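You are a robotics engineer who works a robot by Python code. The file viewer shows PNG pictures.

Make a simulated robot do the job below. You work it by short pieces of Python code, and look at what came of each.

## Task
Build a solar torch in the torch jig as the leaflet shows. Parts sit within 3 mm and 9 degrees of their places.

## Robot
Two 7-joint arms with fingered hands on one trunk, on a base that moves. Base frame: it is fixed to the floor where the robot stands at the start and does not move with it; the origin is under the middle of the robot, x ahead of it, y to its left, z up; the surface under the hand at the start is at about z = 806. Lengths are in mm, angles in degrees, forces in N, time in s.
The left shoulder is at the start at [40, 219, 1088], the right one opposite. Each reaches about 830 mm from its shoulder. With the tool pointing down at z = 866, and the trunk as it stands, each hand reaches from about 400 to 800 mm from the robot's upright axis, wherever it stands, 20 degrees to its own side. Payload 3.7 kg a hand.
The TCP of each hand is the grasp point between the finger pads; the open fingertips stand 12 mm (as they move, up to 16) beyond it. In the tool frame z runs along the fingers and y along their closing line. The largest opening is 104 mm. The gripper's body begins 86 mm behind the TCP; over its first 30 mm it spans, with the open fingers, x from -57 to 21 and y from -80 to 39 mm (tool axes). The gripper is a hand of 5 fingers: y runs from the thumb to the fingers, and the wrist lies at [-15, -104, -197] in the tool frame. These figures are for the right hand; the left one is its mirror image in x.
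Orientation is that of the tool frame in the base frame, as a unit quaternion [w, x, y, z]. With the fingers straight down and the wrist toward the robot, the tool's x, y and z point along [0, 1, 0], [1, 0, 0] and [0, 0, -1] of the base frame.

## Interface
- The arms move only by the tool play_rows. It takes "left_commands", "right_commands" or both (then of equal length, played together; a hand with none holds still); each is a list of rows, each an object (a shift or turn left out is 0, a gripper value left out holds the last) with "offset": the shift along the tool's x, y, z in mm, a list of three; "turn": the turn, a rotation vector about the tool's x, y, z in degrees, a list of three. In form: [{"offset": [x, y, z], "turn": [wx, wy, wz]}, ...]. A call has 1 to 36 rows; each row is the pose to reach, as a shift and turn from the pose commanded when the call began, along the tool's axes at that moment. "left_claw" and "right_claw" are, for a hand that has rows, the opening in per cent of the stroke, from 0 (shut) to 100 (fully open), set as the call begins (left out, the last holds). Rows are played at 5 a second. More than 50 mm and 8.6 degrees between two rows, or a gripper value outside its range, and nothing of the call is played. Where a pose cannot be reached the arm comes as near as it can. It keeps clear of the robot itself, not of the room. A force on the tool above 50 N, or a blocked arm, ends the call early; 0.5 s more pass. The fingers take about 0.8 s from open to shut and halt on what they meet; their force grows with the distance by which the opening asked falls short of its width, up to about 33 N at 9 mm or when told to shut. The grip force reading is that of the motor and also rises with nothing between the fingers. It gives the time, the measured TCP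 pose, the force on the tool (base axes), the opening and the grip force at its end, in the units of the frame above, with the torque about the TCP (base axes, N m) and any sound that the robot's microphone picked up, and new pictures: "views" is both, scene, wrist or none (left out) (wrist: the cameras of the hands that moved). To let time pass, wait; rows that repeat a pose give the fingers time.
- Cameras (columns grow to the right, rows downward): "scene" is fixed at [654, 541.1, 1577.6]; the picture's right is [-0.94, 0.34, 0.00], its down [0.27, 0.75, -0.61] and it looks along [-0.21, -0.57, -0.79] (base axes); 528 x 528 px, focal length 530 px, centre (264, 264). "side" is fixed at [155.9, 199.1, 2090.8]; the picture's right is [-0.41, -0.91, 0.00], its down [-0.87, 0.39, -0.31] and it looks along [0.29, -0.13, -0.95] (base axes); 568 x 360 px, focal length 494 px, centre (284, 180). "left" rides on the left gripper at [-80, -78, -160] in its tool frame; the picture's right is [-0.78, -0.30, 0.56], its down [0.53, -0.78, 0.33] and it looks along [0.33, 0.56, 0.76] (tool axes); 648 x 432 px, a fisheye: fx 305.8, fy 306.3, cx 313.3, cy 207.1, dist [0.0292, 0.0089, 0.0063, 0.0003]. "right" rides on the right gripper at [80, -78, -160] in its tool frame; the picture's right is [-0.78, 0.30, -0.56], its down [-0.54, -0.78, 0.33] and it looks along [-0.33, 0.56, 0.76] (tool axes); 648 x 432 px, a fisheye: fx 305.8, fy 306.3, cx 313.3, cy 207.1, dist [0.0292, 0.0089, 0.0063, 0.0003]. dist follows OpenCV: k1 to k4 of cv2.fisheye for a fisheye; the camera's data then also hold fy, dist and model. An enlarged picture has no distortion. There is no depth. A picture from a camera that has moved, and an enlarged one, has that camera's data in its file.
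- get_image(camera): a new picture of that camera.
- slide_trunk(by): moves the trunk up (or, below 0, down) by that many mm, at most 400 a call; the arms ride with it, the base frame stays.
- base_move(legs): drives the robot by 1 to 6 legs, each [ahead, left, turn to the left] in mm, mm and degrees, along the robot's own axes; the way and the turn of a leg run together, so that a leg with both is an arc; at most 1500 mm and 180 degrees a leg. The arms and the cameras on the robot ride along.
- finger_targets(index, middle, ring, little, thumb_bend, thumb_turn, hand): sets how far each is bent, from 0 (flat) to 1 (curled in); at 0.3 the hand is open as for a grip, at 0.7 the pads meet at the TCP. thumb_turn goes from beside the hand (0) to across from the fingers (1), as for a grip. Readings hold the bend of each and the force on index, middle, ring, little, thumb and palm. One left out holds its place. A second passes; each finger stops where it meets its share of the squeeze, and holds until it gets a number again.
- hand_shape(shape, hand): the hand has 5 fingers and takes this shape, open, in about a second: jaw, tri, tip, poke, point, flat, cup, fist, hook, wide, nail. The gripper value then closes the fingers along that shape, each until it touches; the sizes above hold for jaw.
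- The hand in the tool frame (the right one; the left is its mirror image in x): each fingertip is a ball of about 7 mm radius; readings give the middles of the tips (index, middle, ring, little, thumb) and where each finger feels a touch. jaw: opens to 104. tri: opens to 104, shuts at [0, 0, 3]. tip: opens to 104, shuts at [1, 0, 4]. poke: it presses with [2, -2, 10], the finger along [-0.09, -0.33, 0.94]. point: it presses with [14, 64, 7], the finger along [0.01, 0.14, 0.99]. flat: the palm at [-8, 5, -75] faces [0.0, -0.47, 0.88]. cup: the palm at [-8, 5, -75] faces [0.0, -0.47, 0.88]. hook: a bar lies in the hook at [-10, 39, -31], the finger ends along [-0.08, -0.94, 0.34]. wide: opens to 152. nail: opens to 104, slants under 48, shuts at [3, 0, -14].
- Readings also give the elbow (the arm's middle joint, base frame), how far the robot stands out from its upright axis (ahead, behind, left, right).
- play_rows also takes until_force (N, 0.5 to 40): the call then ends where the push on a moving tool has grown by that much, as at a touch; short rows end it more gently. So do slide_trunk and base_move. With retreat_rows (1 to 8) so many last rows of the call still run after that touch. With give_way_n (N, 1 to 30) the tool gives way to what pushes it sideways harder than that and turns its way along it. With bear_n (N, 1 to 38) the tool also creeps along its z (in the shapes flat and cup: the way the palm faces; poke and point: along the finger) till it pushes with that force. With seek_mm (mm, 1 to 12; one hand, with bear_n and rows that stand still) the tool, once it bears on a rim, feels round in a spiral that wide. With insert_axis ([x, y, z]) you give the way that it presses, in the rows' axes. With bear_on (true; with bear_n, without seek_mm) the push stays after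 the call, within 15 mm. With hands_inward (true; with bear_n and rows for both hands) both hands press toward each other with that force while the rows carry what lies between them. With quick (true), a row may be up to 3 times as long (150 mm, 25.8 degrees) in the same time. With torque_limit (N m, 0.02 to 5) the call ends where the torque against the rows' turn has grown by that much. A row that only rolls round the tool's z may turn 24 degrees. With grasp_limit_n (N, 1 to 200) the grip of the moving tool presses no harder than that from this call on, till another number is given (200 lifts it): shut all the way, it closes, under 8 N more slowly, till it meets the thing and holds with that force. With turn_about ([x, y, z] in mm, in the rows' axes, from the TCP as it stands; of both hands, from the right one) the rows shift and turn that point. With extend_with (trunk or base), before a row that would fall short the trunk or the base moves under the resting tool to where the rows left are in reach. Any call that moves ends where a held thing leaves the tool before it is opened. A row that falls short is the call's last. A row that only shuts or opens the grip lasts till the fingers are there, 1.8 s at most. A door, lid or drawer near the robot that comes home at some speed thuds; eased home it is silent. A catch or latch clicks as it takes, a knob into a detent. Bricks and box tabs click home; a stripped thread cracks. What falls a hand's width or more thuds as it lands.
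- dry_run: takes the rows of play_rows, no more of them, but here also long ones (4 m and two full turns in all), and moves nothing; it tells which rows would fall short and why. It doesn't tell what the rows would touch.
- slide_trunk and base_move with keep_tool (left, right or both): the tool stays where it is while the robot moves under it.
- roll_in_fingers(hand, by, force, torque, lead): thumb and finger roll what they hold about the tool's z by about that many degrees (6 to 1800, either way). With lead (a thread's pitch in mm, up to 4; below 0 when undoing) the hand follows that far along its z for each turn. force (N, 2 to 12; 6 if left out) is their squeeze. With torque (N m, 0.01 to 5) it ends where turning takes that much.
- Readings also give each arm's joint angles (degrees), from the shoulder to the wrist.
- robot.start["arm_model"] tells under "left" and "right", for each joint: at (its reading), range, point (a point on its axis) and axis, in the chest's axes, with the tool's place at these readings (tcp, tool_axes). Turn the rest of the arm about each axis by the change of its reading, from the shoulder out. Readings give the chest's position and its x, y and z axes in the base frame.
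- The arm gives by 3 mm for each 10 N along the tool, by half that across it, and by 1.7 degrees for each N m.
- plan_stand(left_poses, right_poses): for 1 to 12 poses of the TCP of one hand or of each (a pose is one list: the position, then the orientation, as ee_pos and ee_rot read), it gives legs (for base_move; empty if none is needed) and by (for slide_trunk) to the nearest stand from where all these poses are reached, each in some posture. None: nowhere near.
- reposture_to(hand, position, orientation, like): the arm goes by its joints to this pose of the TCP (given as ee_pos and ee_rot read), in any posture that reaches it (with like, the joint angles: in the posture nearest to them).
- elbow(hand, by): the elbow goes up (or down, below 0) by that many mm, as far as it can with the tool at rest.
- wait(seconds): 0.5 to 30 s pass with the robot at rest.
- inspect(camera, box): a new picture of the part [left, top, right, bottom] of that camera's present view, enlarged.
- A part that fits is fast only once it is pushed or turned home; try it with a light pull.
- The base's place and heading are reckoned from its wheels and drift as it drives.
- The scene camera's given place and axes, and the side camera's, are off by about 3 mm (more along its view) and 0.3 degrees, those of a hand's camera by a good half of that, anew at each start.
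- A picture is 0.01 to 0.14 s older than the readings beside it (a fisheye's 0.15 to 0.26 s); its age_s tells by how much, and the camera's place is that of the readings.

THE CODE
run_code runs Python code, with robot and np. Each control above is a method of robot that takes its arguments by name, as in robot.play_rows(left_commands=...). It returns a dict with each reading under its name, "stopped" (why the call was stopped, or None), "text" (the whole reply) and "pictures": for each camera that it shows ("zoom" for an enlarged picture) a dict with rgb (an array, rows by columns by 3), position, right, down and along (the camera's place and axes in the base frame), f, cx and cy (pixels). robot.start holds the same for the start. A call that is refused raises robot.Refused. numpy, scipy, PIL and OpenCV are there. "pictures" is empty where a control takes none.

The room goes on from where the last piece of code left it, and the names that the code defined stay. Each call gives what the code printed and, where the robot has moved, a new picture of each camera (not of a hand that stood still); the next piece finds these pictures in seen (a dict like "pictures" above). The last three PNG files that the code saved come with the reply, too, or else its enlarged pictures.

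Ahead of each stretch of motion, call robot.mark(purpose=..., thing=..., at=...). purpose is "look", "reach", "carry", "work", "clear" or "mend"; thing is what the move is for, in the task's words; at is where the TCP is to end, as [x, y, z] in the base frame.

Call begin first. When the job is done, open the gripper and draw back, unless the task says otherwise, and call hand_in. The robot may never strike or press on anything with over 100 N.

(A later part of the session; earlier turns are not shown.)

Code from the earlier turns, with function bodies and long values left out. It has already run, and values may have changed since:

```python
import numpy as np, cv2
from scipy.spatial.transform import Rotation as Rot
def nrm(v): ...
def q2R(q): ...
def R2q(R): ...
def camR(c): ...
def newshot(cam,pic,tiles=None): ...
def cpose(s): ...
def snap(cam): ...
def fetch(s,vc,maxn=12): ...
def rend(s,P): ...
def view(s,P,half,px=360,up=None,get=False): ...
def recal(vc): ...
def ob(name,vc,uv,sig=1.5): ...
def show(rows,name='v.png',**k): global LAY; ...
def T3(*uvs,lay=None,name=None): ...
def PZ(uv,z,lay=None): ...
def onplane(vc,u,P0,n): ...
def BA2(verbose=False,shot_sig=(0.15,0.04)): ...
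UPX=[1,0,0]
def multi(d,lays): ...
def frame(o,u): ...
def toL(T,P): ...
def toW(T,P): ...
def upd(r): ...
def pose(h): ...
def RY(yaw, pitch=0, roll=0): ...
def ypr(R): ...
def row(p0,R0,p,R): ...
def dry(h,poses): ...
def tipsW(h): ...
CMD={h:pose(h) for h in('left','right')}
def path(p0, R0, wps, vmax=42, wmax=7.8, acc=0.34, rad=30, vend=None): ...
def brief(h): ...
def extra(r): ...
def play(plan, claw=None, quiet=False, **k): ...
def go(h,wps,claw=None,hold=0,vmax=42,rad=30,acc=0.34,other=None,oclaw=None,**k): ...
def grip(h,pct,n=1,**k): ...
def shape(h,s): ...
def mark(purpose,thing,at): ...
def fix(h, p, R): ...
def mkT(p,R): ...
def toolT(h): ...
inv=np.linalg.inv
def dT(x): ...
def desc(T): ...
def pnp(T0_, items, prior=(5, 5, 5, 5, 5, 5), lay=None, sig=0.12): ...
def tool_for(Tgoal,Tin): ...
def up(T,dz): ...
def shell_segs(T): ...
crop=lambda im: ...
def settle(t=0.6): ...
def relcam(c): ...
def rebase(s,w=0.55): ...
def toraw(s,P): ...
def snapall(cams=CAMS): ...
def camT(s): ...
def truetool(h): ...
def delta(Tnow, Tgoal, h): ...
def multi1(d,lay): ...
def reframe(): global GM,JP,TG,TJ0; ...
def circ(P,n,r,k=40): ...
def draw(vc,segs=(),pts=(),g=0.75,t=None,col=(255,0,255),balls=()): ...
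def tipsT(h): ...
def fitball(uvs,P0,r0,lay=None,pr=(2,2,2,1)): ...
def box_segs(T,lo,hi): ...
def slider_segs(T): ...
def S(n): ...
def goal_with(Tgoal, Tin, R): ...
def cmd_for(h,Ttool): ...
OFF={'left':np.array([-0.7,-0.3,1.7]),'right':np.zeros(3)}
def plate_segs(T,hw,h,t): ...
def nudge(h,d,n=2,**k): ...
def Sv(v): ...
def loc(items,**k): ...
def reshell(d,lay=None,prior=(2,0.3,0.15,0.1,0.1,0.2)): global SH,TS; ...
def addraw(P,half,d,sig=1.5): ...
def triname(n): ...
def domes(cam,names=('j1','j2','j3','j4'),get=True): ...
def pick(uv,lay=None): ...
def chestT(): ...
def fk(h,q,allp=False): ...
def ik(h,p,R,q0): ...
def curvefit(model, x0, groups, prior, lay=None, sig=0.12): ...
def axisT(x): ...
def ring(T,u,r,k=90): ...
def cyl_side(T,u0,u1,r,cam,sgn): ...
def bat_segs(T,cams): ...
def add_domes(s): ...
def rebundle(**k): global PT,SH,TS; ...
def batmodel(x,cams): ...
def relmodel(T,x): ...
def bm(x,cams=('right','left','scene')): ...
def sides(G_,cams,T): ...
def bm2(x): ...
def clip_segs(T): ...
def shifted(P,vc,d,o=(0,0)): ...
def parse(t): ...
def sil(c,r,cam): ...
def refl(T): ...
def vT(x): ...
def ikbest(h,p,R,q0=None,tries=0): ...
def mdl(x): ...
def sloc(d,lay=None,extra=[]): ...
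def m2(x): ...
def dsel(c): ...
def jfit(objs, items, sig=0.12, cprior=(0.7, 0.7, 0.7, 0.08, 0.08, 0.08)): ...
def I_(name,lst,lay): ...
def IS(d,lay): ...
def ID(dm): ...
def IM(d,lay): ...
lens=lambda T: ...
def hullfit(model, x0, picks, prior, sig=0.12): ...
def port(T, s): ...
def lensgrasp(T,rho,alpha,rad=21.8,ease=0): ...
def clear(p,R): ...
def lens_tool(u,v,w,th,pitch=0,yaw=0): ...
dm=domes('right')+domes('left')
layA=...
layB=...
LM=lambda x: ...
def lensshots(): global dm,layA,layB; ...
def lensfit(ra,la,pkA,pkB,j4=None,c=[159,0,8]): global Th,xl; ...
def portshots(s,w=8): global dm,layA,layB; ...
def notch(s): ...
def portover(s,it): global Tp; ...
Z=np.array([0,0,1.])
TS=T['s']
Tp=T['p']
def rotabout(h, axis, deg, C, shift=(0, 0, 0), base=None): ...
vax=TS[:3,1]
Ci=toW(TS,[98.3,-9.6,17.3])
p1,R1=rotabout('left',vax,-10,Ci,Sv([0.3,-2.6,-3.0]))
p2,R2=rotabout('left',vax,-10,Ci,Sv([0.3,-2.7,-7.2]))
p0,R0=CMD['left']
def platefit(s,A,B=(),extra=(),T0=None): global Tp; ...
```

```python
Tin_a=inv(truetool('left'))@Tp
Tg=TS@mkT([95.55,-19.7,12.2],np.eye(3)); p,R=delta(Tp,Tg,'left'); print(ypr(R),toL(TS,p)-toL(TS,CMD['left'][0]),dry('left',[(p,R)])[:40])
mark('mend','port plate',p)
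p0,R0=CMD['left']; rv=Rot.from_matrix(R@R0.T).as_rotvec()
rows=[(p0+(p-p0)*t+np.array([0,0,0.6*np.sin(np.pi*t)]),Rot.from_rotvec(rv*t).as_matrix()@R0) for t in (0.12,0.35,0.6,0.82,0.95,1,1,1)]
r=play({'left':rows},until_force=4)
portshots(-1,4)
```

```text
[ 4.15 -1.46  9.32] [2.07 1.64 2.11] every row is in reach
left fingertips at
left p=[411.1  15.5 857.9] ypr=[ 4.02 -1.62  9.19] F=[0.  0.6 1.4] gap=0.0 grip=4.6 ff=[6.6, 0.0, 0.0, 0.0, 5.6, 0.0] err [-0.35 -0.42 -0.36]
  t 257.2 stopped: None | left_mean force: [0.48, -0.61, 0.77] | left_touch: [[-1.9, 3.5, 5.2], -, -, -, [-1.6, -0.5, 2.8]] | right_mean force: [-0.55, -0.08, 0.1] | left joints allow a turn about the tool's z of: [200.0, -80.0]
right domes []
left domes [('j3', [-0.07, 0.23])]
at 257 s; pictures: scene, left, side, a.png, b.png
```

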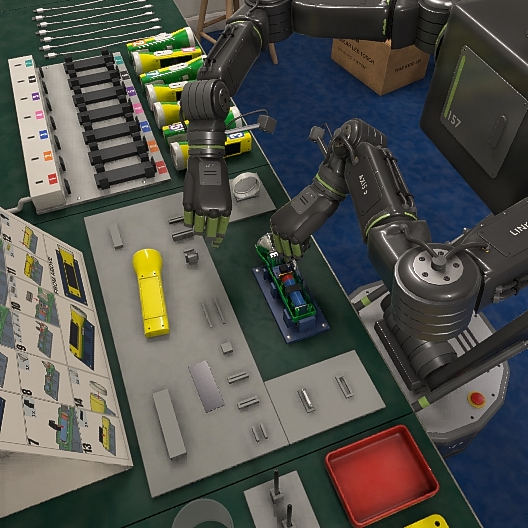

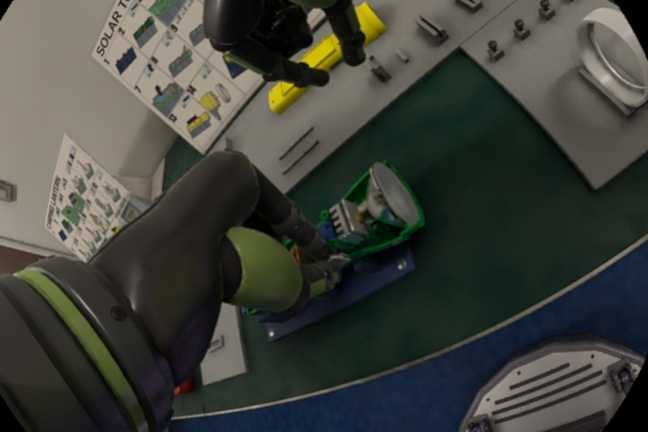

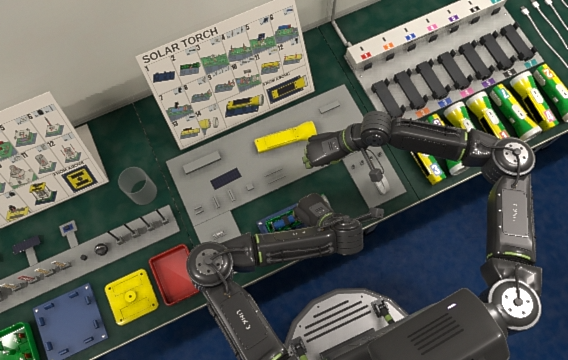

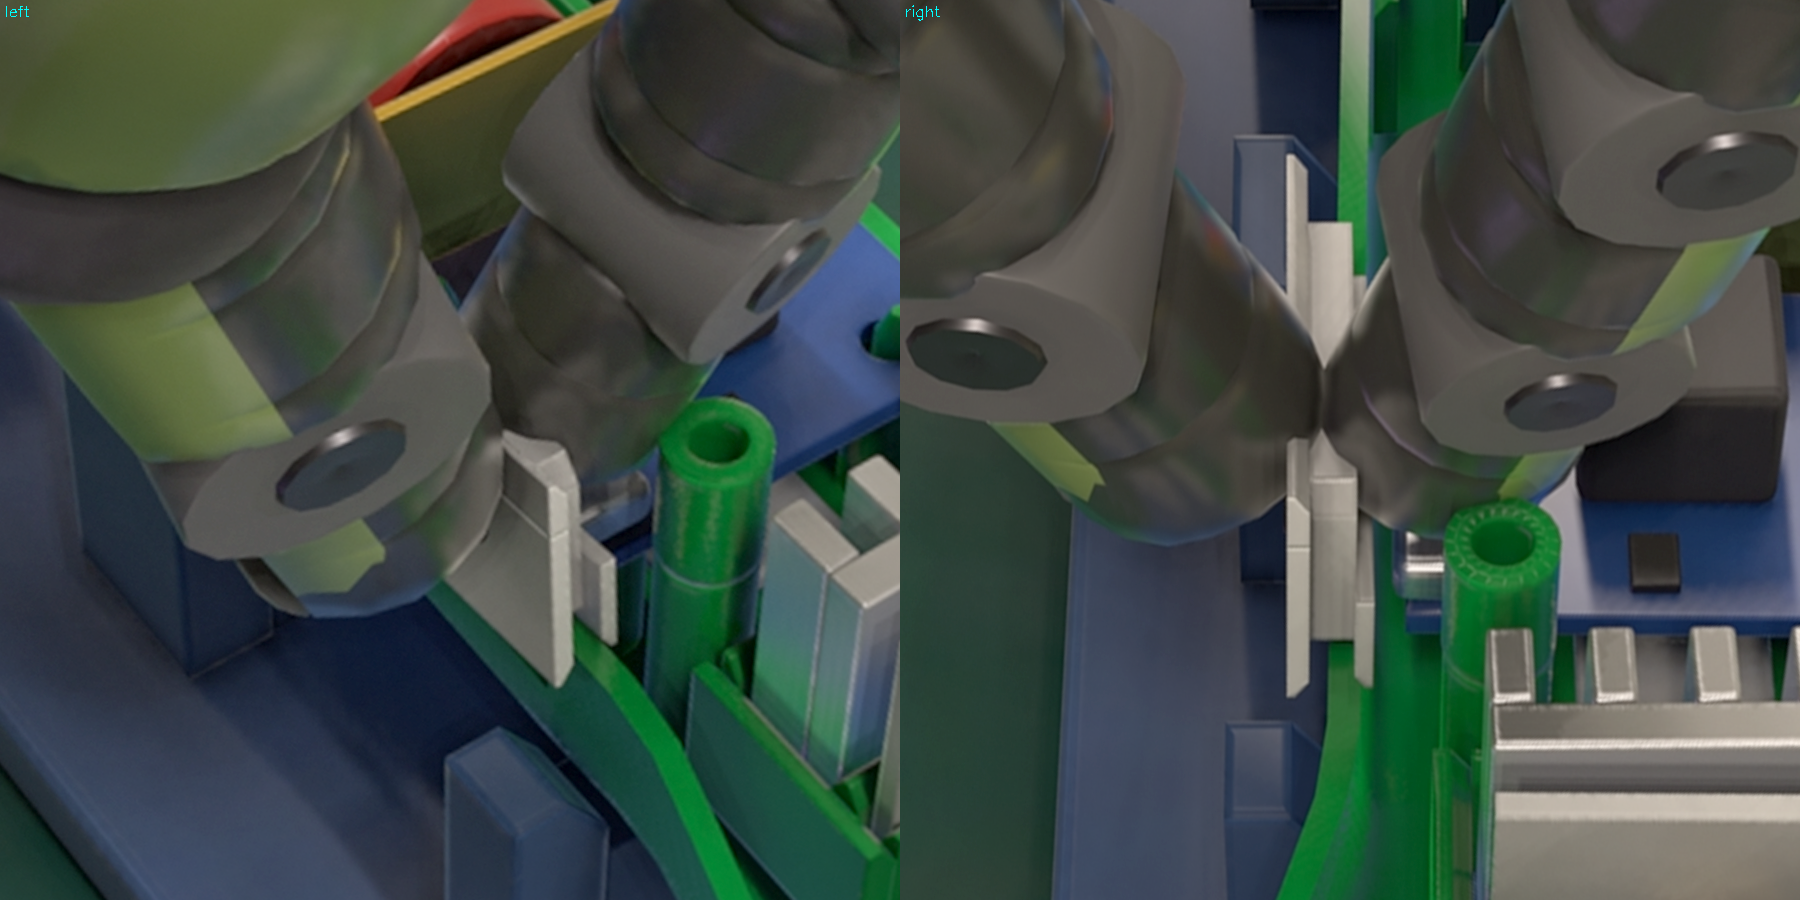

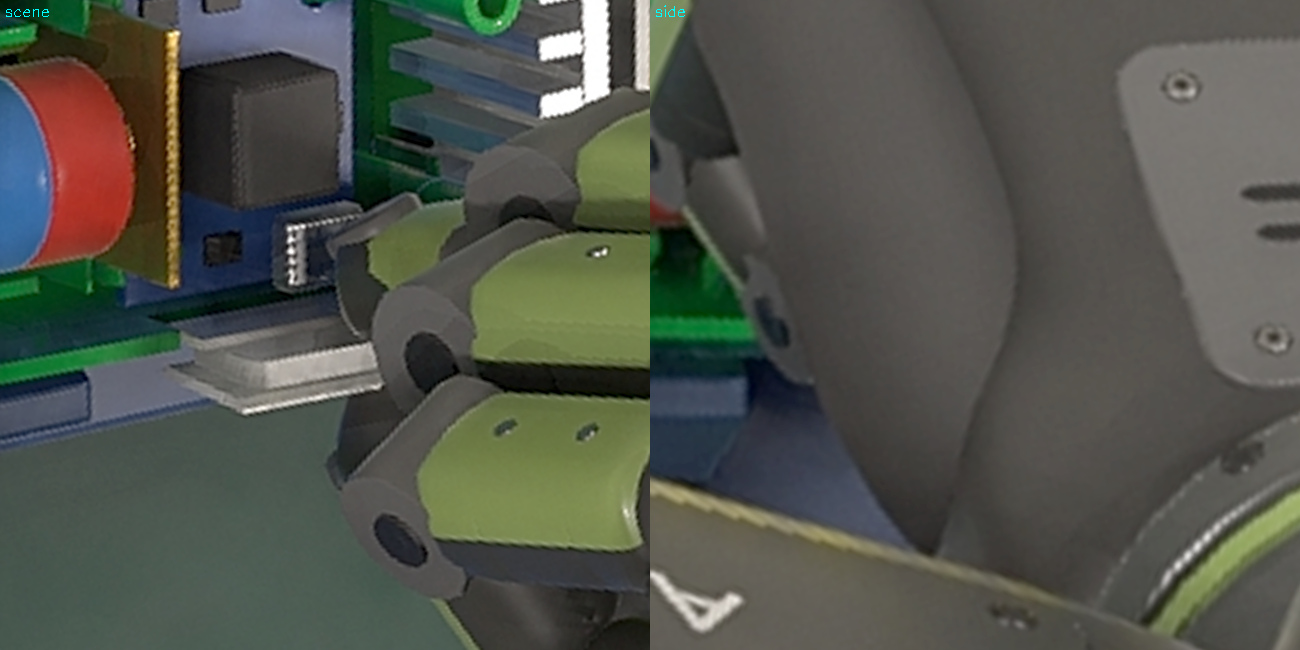

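```python
layE=show([[view('scene',toW(TS,[78,0,0]),100,950,UPX,get=True),view('right',toW(TS,[100,0,0]),70,950,Z,get=True)]],'c.png')
```

```text
at 257 s; pictures: c.png
```

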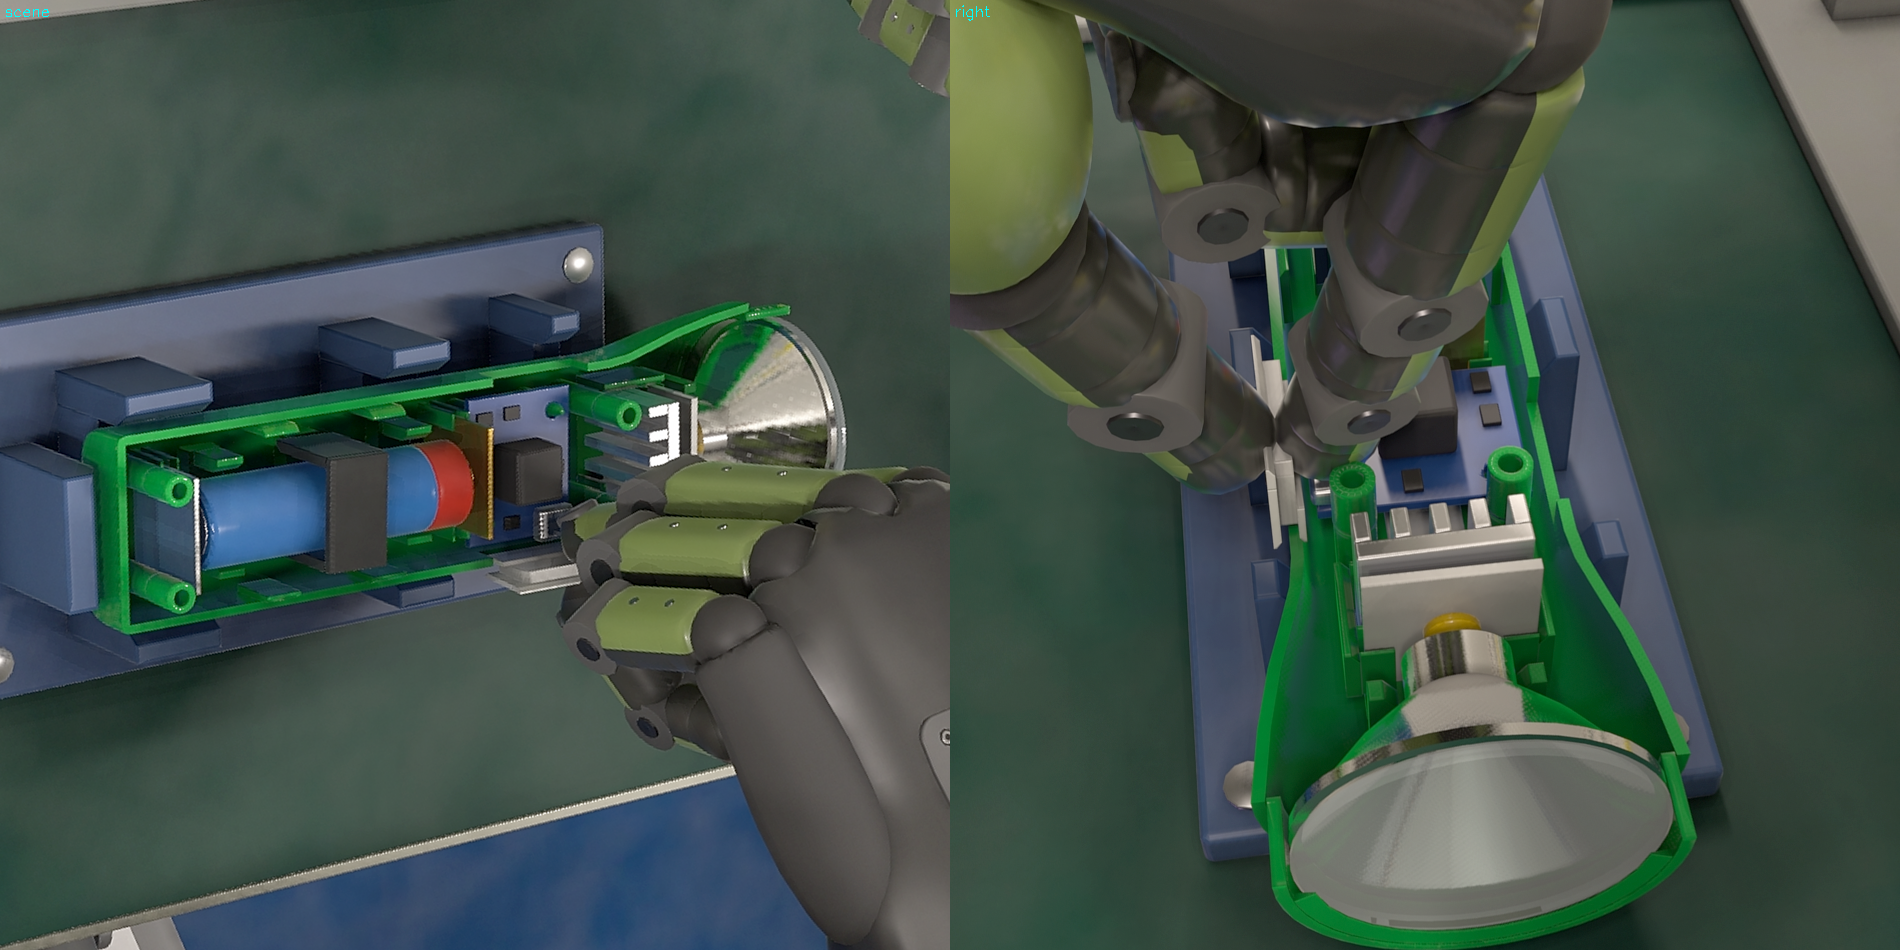

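```python
it=ID(dm)+IM({'rf':(177,489),'rn':(180,596),'ff':[(627,413),(1513,463)],'fn':(1352,479),'hf':(748,304),'tf':(789,307)},layE)+IM({'fn':[(718,440),(1502,544)]},layA)
it+=I_('p',[([-14.5,-2.3,2.2],(1289,154)),([14.5,-2.4,2.2],(1288,497)),([14.5,-2.3,-13.3],(1290,697)),([14,2.2,-13.3],(1371,687)),([14,1.8,-6.95],(1365,601)),([-14,1.8,-6.95],(1360,275)),([14.5,-2.4,2.2],(552,486)),([14.5,-2.3,-13.3],(556,686)),([14,2.3,-6.95],(614,556)),([14,2.2,-13.3],(615,643))],layA)
it+=I_('p',[([-14.5,-2.4,2.2],(244,413)),([-14.5,-2.3,-13.3],(168,368))],layB)
T=jfit({'s':(TS,(2,1,0.25,0.6,0.15,0.8)),'p':(TS@mkT([95.5,-20,12],np.eye(3)),(3,3,3,10,10,5))},it,cprior=(0.8,0.8,0.8,.08,.08,.08))
TS=T['s']; Tp=T['p']; print('shell',desc(TS),'\nplate',desc(inv(TS)@Tp)); print('tips',toL(TS,tipsT('left')[[0,4]]))
print(toL(TS,toW(Tp,np.array([[12,0,-12.2],[-12,0,-12.2],[-14,1.8,-13.65],[14,1.8,-13.65]]))))
show([[recal(l[2]) for l in layA]],'a.png',segs=port(Tp,-1)+notch(-1)); show([[view('scene',toW(TS,[90,-20,4]),14,700,UPX,get=True)]],'b.png',segs=port(Tp,-1)+notch(-1)); None
```

```text
shot left [-0.2   0.14  0.62  0.03  0.01 -0.04]
 shot right [ 0.07 -0.06  0.26 -0.01 -0.    0.03]
  s d [-1.1   0.14 -0.18 -0.15 -0.02 -0.06] sd [0.13 0.13 0.19 0.33 0.08 0.05]
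  p d [-0.2  -0.54  0.42 -0.1  -5.97  1.29] sd [0.14 0.1  0.19 0.37 0.32 0.2 ]
 res [0.02 0.09 0.03 0.45 0.22 0.12 0.17 0.17 0.16 0.16 0.14 0.15 0.11 0.07 0.41 0.08 0.28 0.22 0.34 0.18 0.21 0.43]
shell p=[432.37 117.25 842.38] rot=[ -0.3    0.05 -89.73] 
plate p=[ 96.43 -20.61  12.5 ] rot=[ 0.05 -5.95  1.34]
tips [[101.05 -14.16  10.25]
 [100.57 -28.81  12.63]]
[[109.63 -20.3    1.61]
 [ 85.76 -20.86  -0.88]
 [ 83.88 -19.11  -2.53]
 [111.72 -18.46   0.37]]
at 257 s; pictures: a.png, b.png
```

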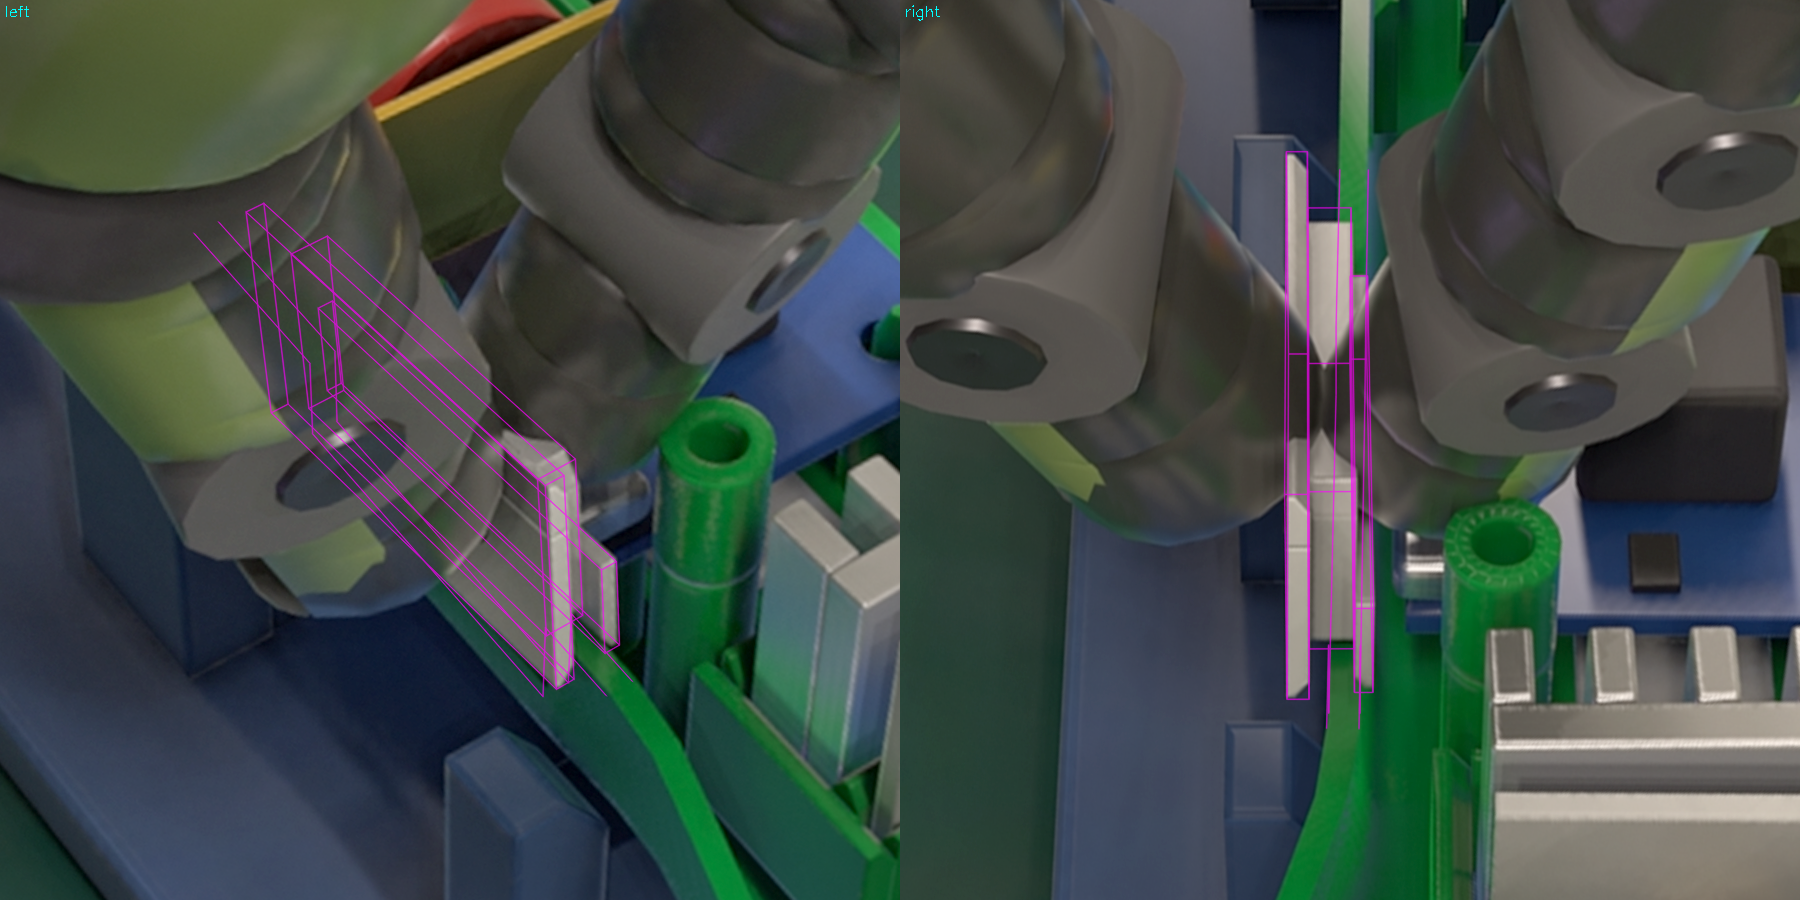

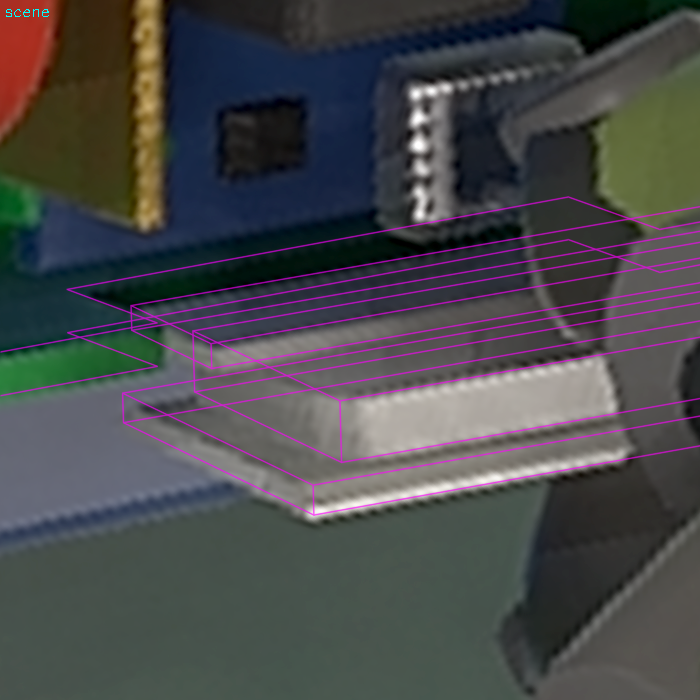

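```python
Tm=TS@mkT([96.6,-19.45,12.7],Rot.from_rotvec([0,-5.5,0],degrees=True).as_matrix()); Tg=TS@mkT([95.7,-19.45,12.3],Rot.from_rotvec([0,0.3,0],degrees=True).as_matrix())
pm,Rm=delta(Tp,Tm,'left'); p,R=delta(Tp,Tg,'left'); print(ypr(R),toL(TS,p)-toL(TS,CMD['left'][0]),dry('left',[(p,R)])[:40])
mark('mend','port plate',p)
rv=Rot.from_matrix(R@Rm.T).as_rotvec()
rows=[(pm,Rm),(pm,Rm)]+[(pm+(p-pm)*t,Rot.from_rotvec(rv*t).as_matrix()@Rm) for t in (0.35,0.75,1,1,1)]
r=play({'left':rows},until_force=4)
portshots(-1,4)
```

```text
[ 2.61 -1.74 15.56] [-0.44  1.06 -0.69] every row is in reach
left fingertips at
left p=[412.4  17.  855.3] ypr=[ 2.72 -1.67 15.58] F=[0.1 0.8 0. ] gap=0.0 grip=4.8 ff=[5.5, 0.0, 0.0, 0.0, 5.5, 0.0] err [-0.1   0.63 -2.26]
  t 258.8 stopped: None | left_mean force: [0.31, -0.03, -0.11] | left_touch: [[-1.0, 3.1, 5.4], -, -, -, [-1.7, -1.6, 3.4]] | right_mean force: [-0.1, -0.1, 0.23] | left joints allow a turn about the tool's z of: [180.0, -90.0]
right domes []
left domes [('j3', [0.38, 0.41])]
at 259 s; pictures: scene, left, side, a.png, b.png
```

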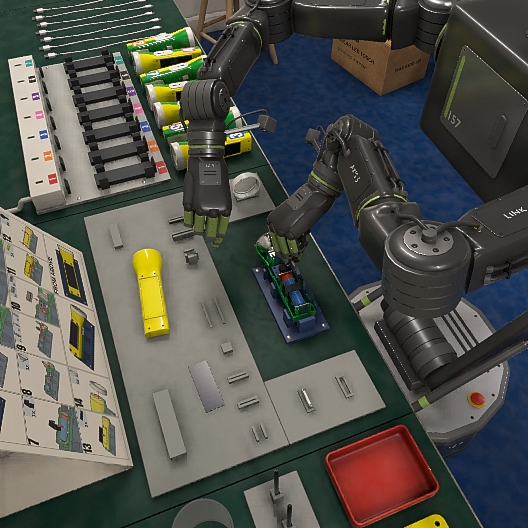

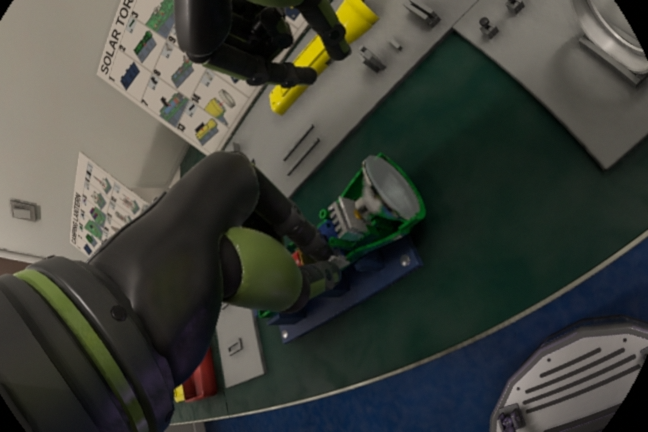

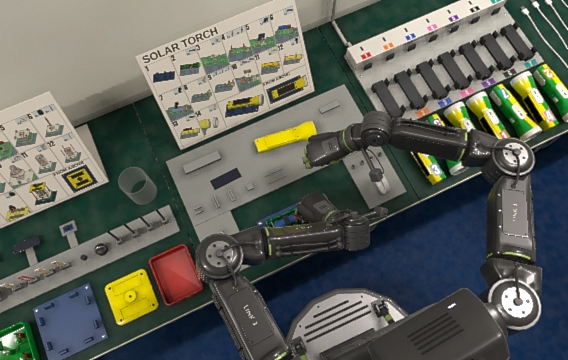

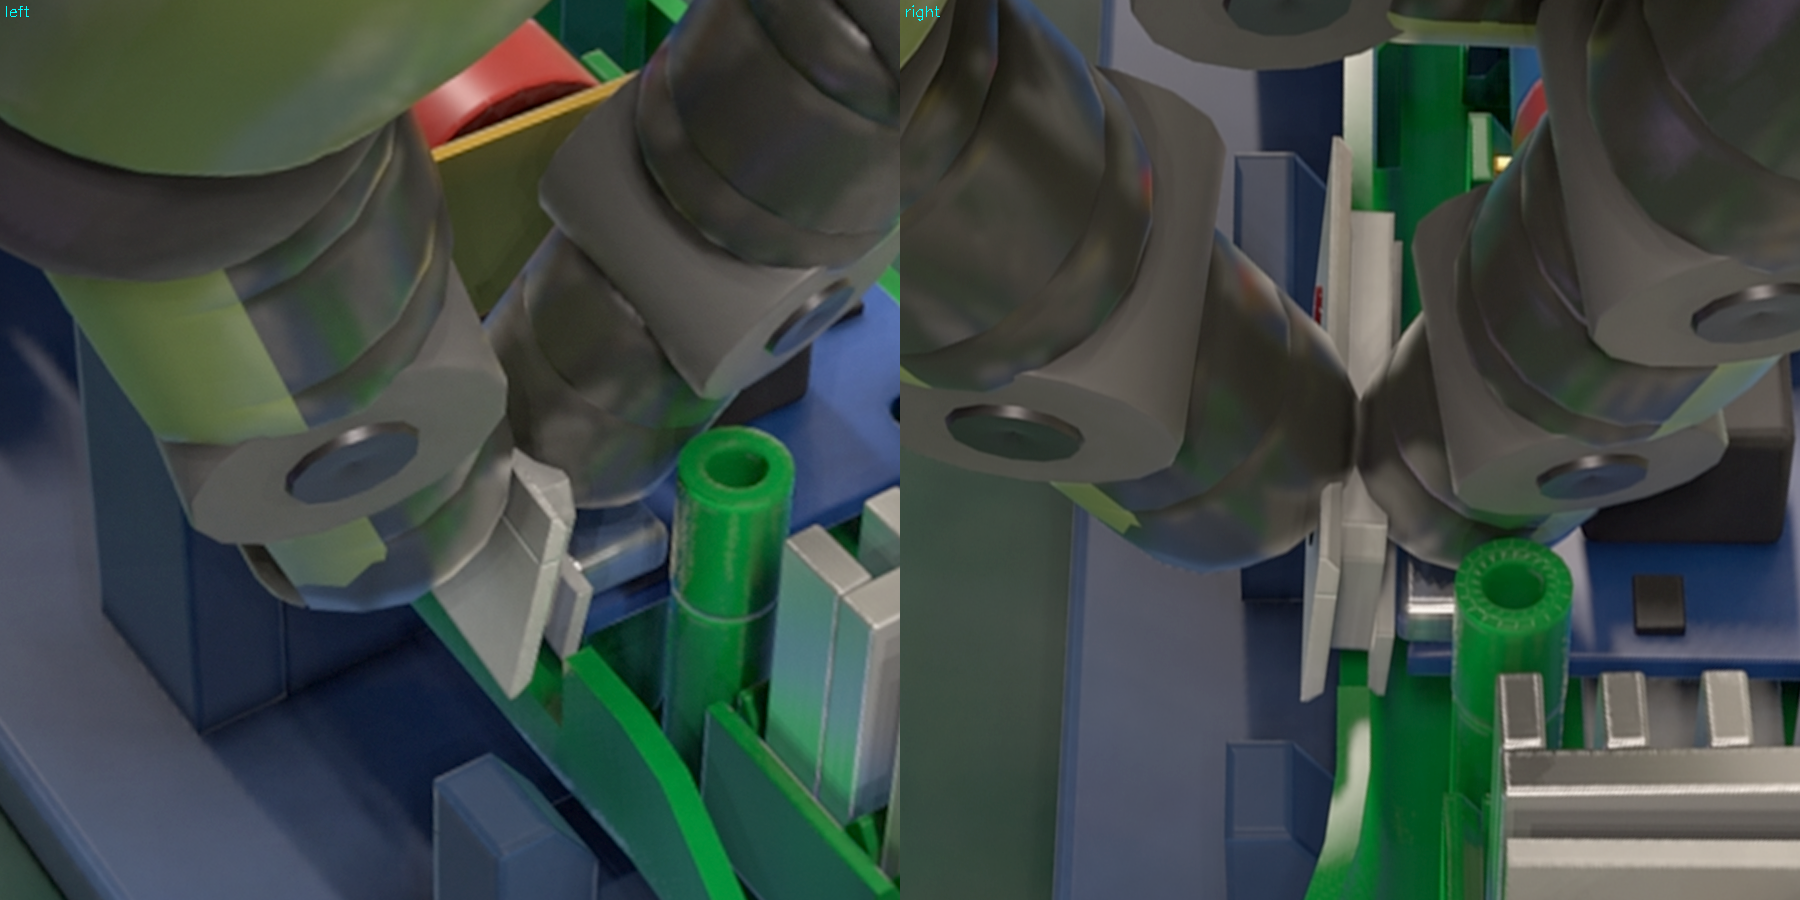

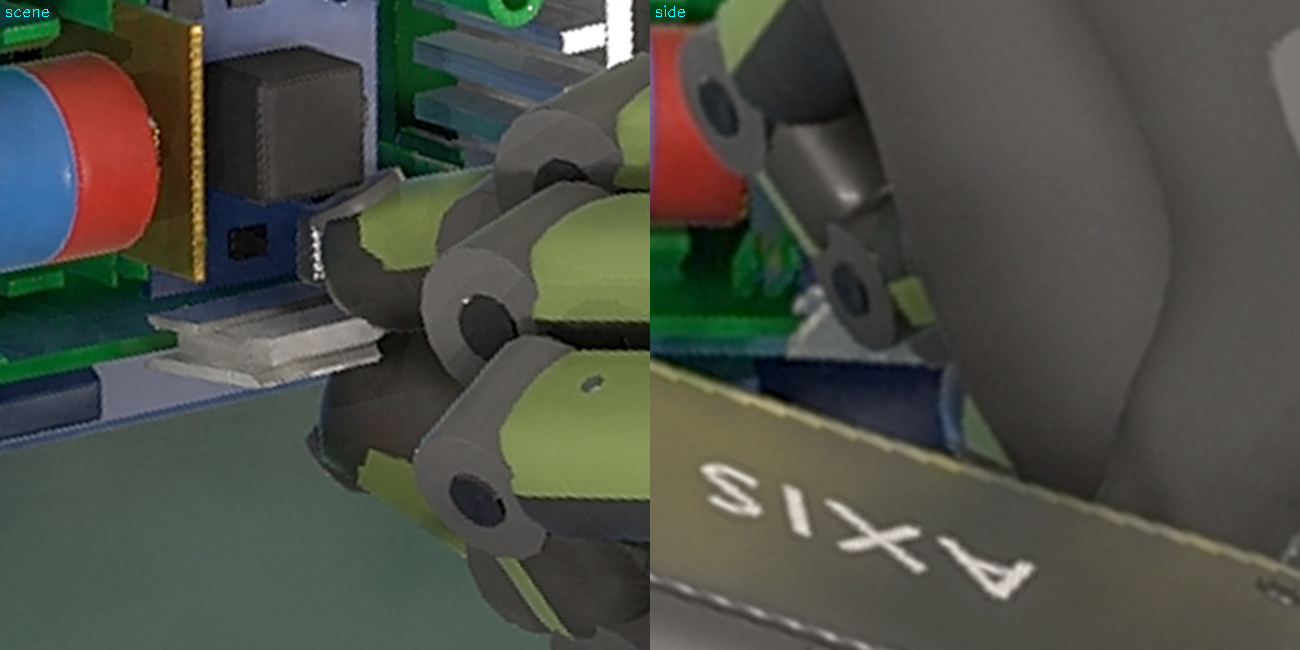

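```python
layE=show([[view('scene',toW(TS,[78,0,0]),100,950,UPX,get=True),view('right',toW(TS,[100,0,0]),70,950,Z,get=True)]],'c.png')
```

```text
at 259 s; pictures: c.png
```

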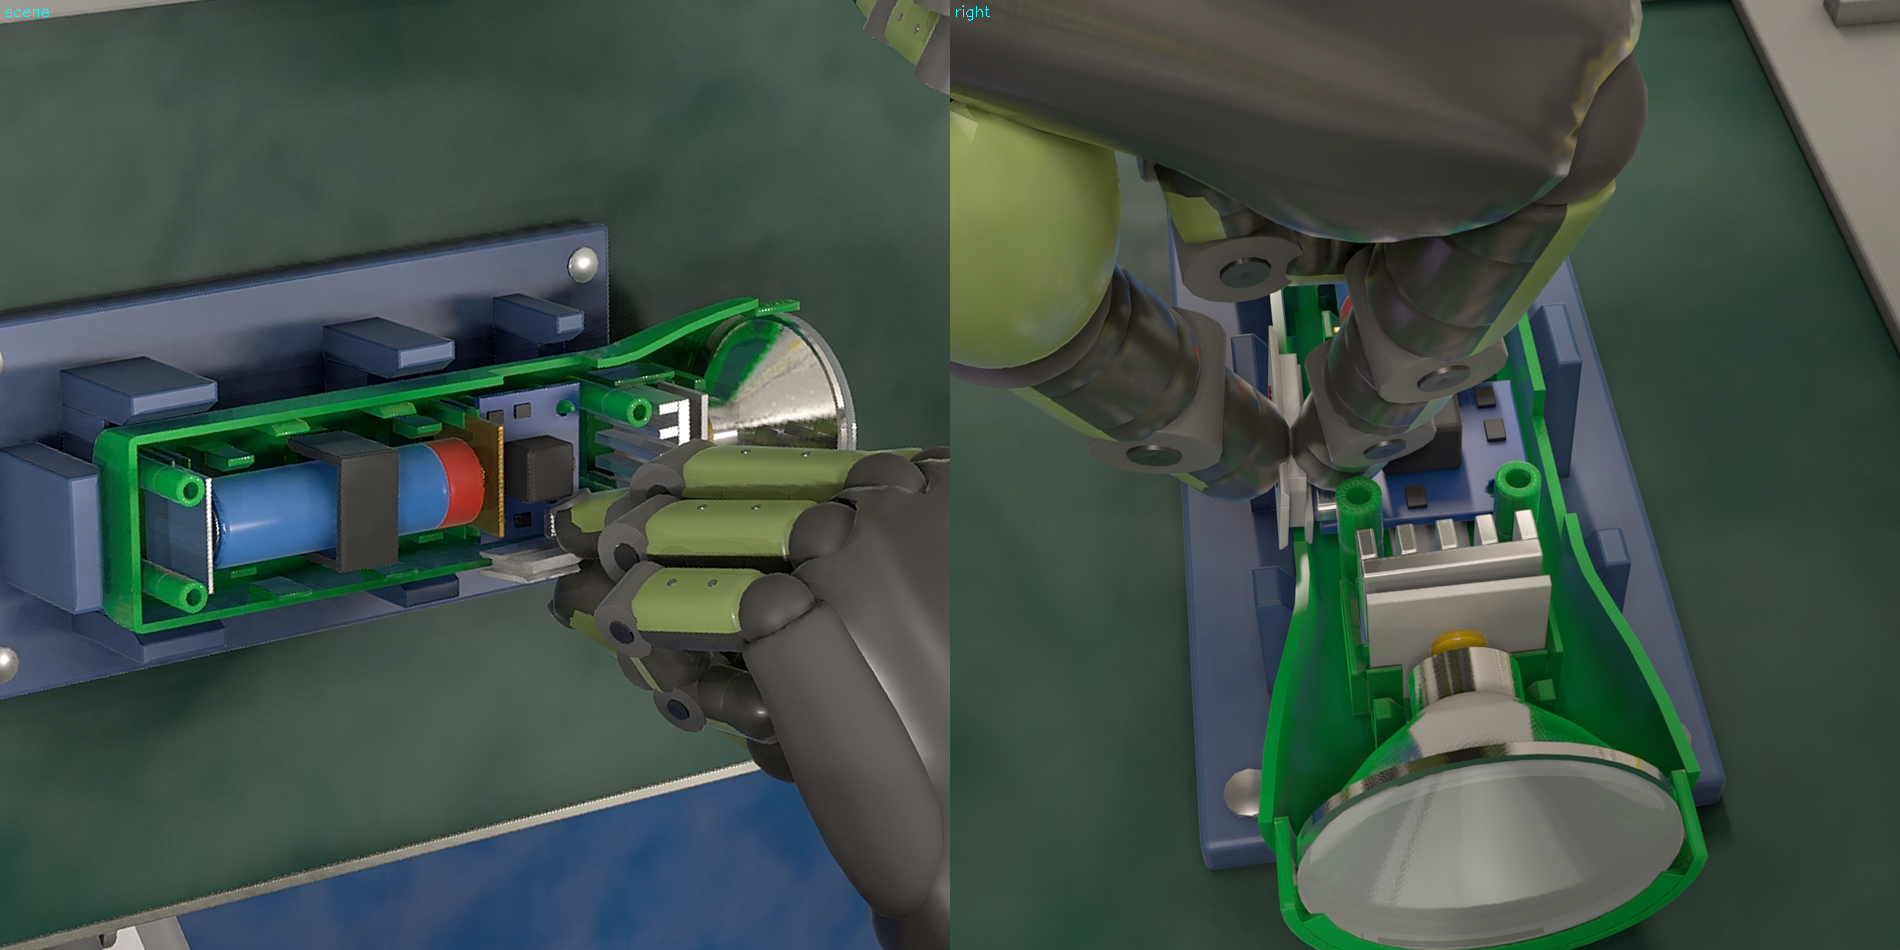

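```python
def bothfit(s,E,A1,A,B,T0):
    global TS,Tp
    it=ID(dm)+IM(E,layE)+IM(A1,layA)+I_('p',A,layA)+I_('p',B,layB)
    T=jfit({'s':(TS,(2,1,0.25,0.6,0.15,0.8)),'p':(T0,(3,3,3,10,10,5))},it,cprior=(0.8,0.8,0.8,.08,.08,.08))
    TS=T['s']; Tp=T['p']; print('shell',desc(TS),'\nplate',desc(inv(TS)@Tp)); print('tips',toL(TS,tipsT('left')[[0,4]]))
    print('core bottom f,r; inner flange r,f',toL(TS,toW(Tp,np.array([[12,0,-12.2],[-12,0,-12.2],[-14,-1.8*s,-13.65],[14,-1.8*s,-13.65]]))))
    print('in-hand change',desc(inv(Tin_a)@inv(truetool('left'))@Tp))
    show([[recal(l[2]) for l in layA]],'a.png',segs=port(Tp,s)+notch(s))
bothfit(-1,{'rf':(190,489),'rn':(193,596),'ff':[(638,410),(1517,478)],'fn':(1358,494),'hf':(757,299),'tf':(799,302)},{'fn':[(737,467),(1513,584)],'nnf':[(566,660),(1338,687)]},
[([-14.5,-2.3,2.2],(1335,137)),([14.5,-2.4,2.2],(1318,560)),([14.5,-2.3,-13.3],(1303,701)),([14,2.2,-13.3],(1383,695)),([14,1.8,-6.95],(1384,635)),([-14,1.8,-6.95],(1398,241)),([14.5,-2.4,2.2],(556,517)),([14.5,-2.3,-13.3],(512,698)),([14,2.3,-6.95],(591,588)),([14,2.2,-13.3],(574,652))],
[([-14.5,-2.4,2.2],(256,387)),([-14.5,-2.3,-13.3],(149,366)),([-14,2.2,-13.3],(150,318))],TS@mkT([95.5,-19,12],Rot.from_rotvec([0,8,0],degrees=True).as_matrix()))
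```

```text
shot left [-0.29 -0.55 -0.47  0.   -0.02  0.  ]
 shot right [ 0.5   0.23 -0.56  0.02 -0.02  0.03]
  s d [ 1.7  -0.35  0.05  0.12  0.1   0.41] sd [0.12 0.12 0.18 0.27 0.07 0.05]
  p d [-0.19  0.38 -1.19 -3.98 -0.74 -0.6 ] sd [0.13 0.09 0.16 0.33 0.38 0.19]
 res [0.04 0.07 0.08 0.34 0.14 0.1  0.04 0.13 0.09 0.02 0.12 0.03 0.12 0.29 0.16 0.06 0.19 0.27 0.19 0.23 0.25 0.61 0.38 0.16 0.15]
shell p=[432.03 115.55 842.44] rot=[ -0.14   0.03 -89.31] 
plate p=[ 93.29 -18.92  10.99] rot=[-4.1   7.17 -0.74]
tips [[ 98.41 -12.9    8.19]
 [ 97.8  -27.52  10.74]]
core bottom f,r; inner flange r,f [[103.67 -19.99  -2.57]
 [ 79.86 -19.58   0.41]
 [ 77.71 -17.85  -0.9 ]
 [105.49 -18.33  -4.38]]
in-hand change p=[-0.41 -0.4  -0.27] rot=[-4.4   0.87  0.66]
at 259 s; pictures: a.png
```

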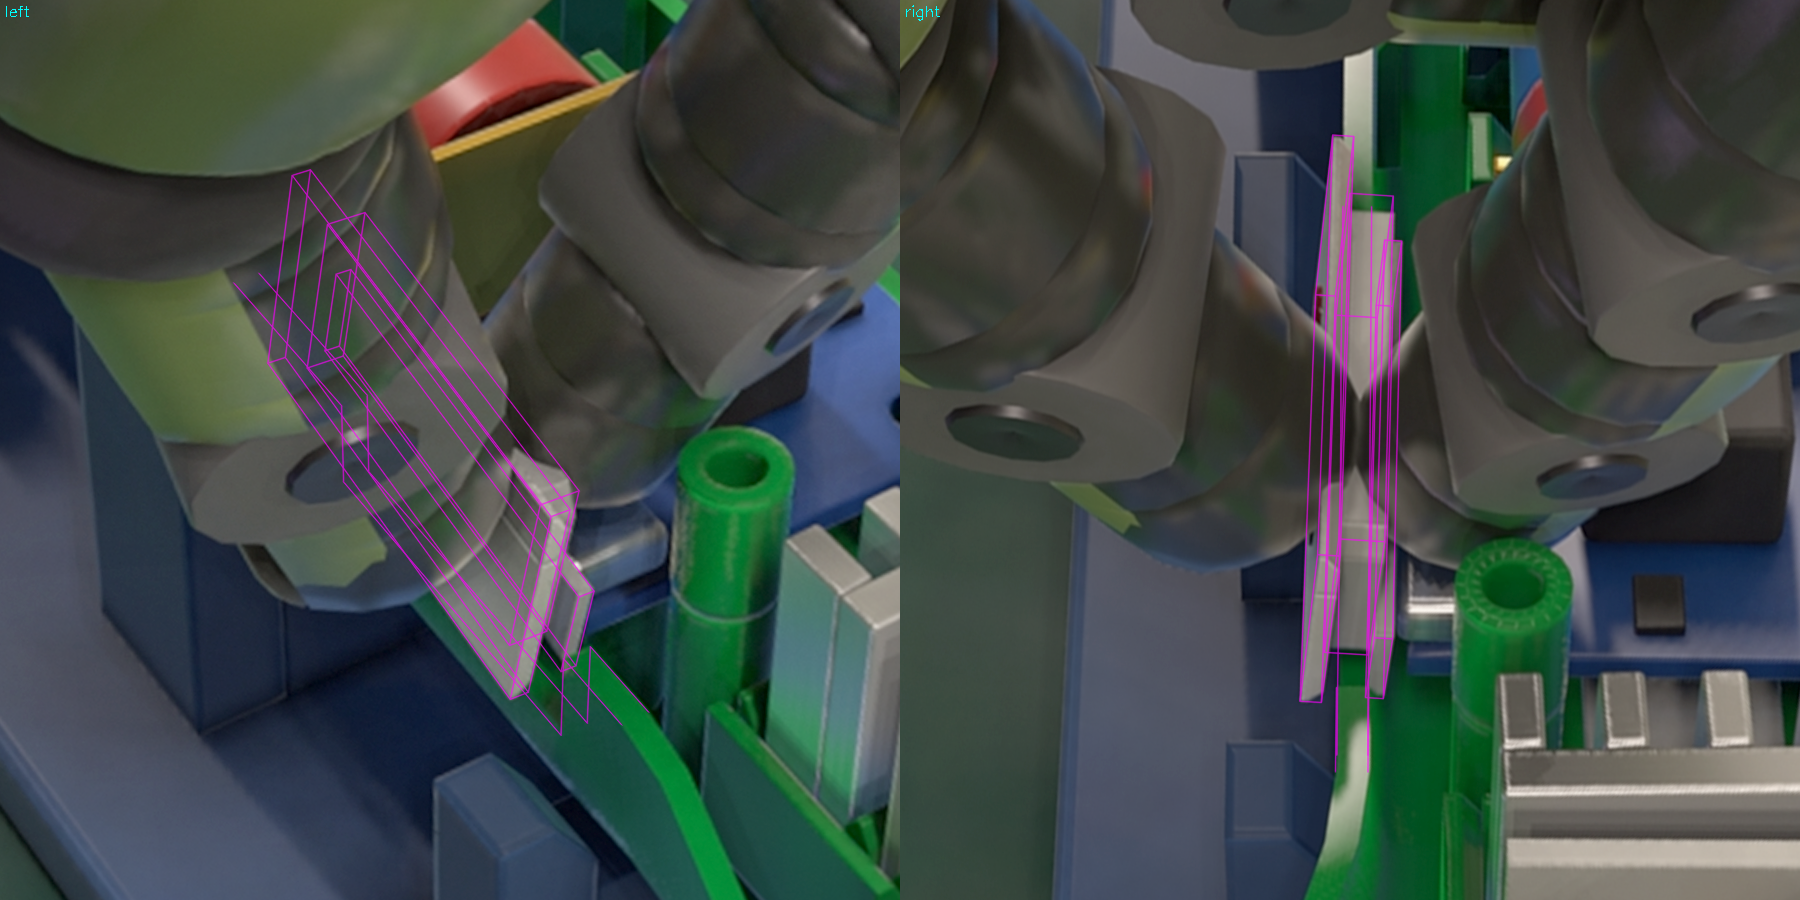

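```python
Tin_a=inv(truetool('left'))@Tp
Tm=TS@mkT([93.6,-19.45,12.0],Rot.from_rotvec([0,6,0],degrees=True).as_matrix()); Tg=TS@mkT([95.6,-19.5,12.4],np.eye(3))
pm,Rm=delta(Tp,Tm,'left'); p,R=delta(Tp,Tg,'left'); print(ypr(R),toL(TS,p)-toL(TS,CMD['left'][0]))
mark('mend','port plate',p)
rv=Rot.from_matrix(R@Rm.T).as_rotvec()
rows=[(pm,Rm),(pm,Rm)]+[(pm+(p-pm)*t,Rot.from_rotvec(rv*t).as_matrix()@Rm) for t in (0.35,0.75,1,1,1)]
r=play({'left':rows},until_force=4)
portshots(-1,4)
layE=show([[view('scene',toW(TS,[78,0,0]),100,950,UPX,get=True),view('right',toW(TS,[100,0,0]),70,950,Z,get=True)]],'c.png')
```

```text
[ 3.84 -5.52  8.19] [ 1.97 -0.71  1.95]
left p=[411.4  14.3 859.5] ypr=[ 3.99 -5.56  8.17] F=[-0.2  0.7 -0.7] gap=0.0 grip=4.2 ff=[5.4, 0.0, 0.1, 0.0, 5.5, 0.0] err [-0.41 -0.1  -0.01]
  t 260.4 stopped: None | left_mean force: [0.46, -0.1, -0.33] | left_touch: [[-0.8, 1.8, 4.4], -, -, -, [-0.8, -1.3, 3.8]] | right_mean force: [0.1, -0.26, -0.38] | left joints allow a turn about the tool's z of: [210.0, -70.0]
right domes []
left domes [('j3', [1.1, 1.45])]
at 260 s; pictures: scene, left, side, a.png, b.png, c.png
```

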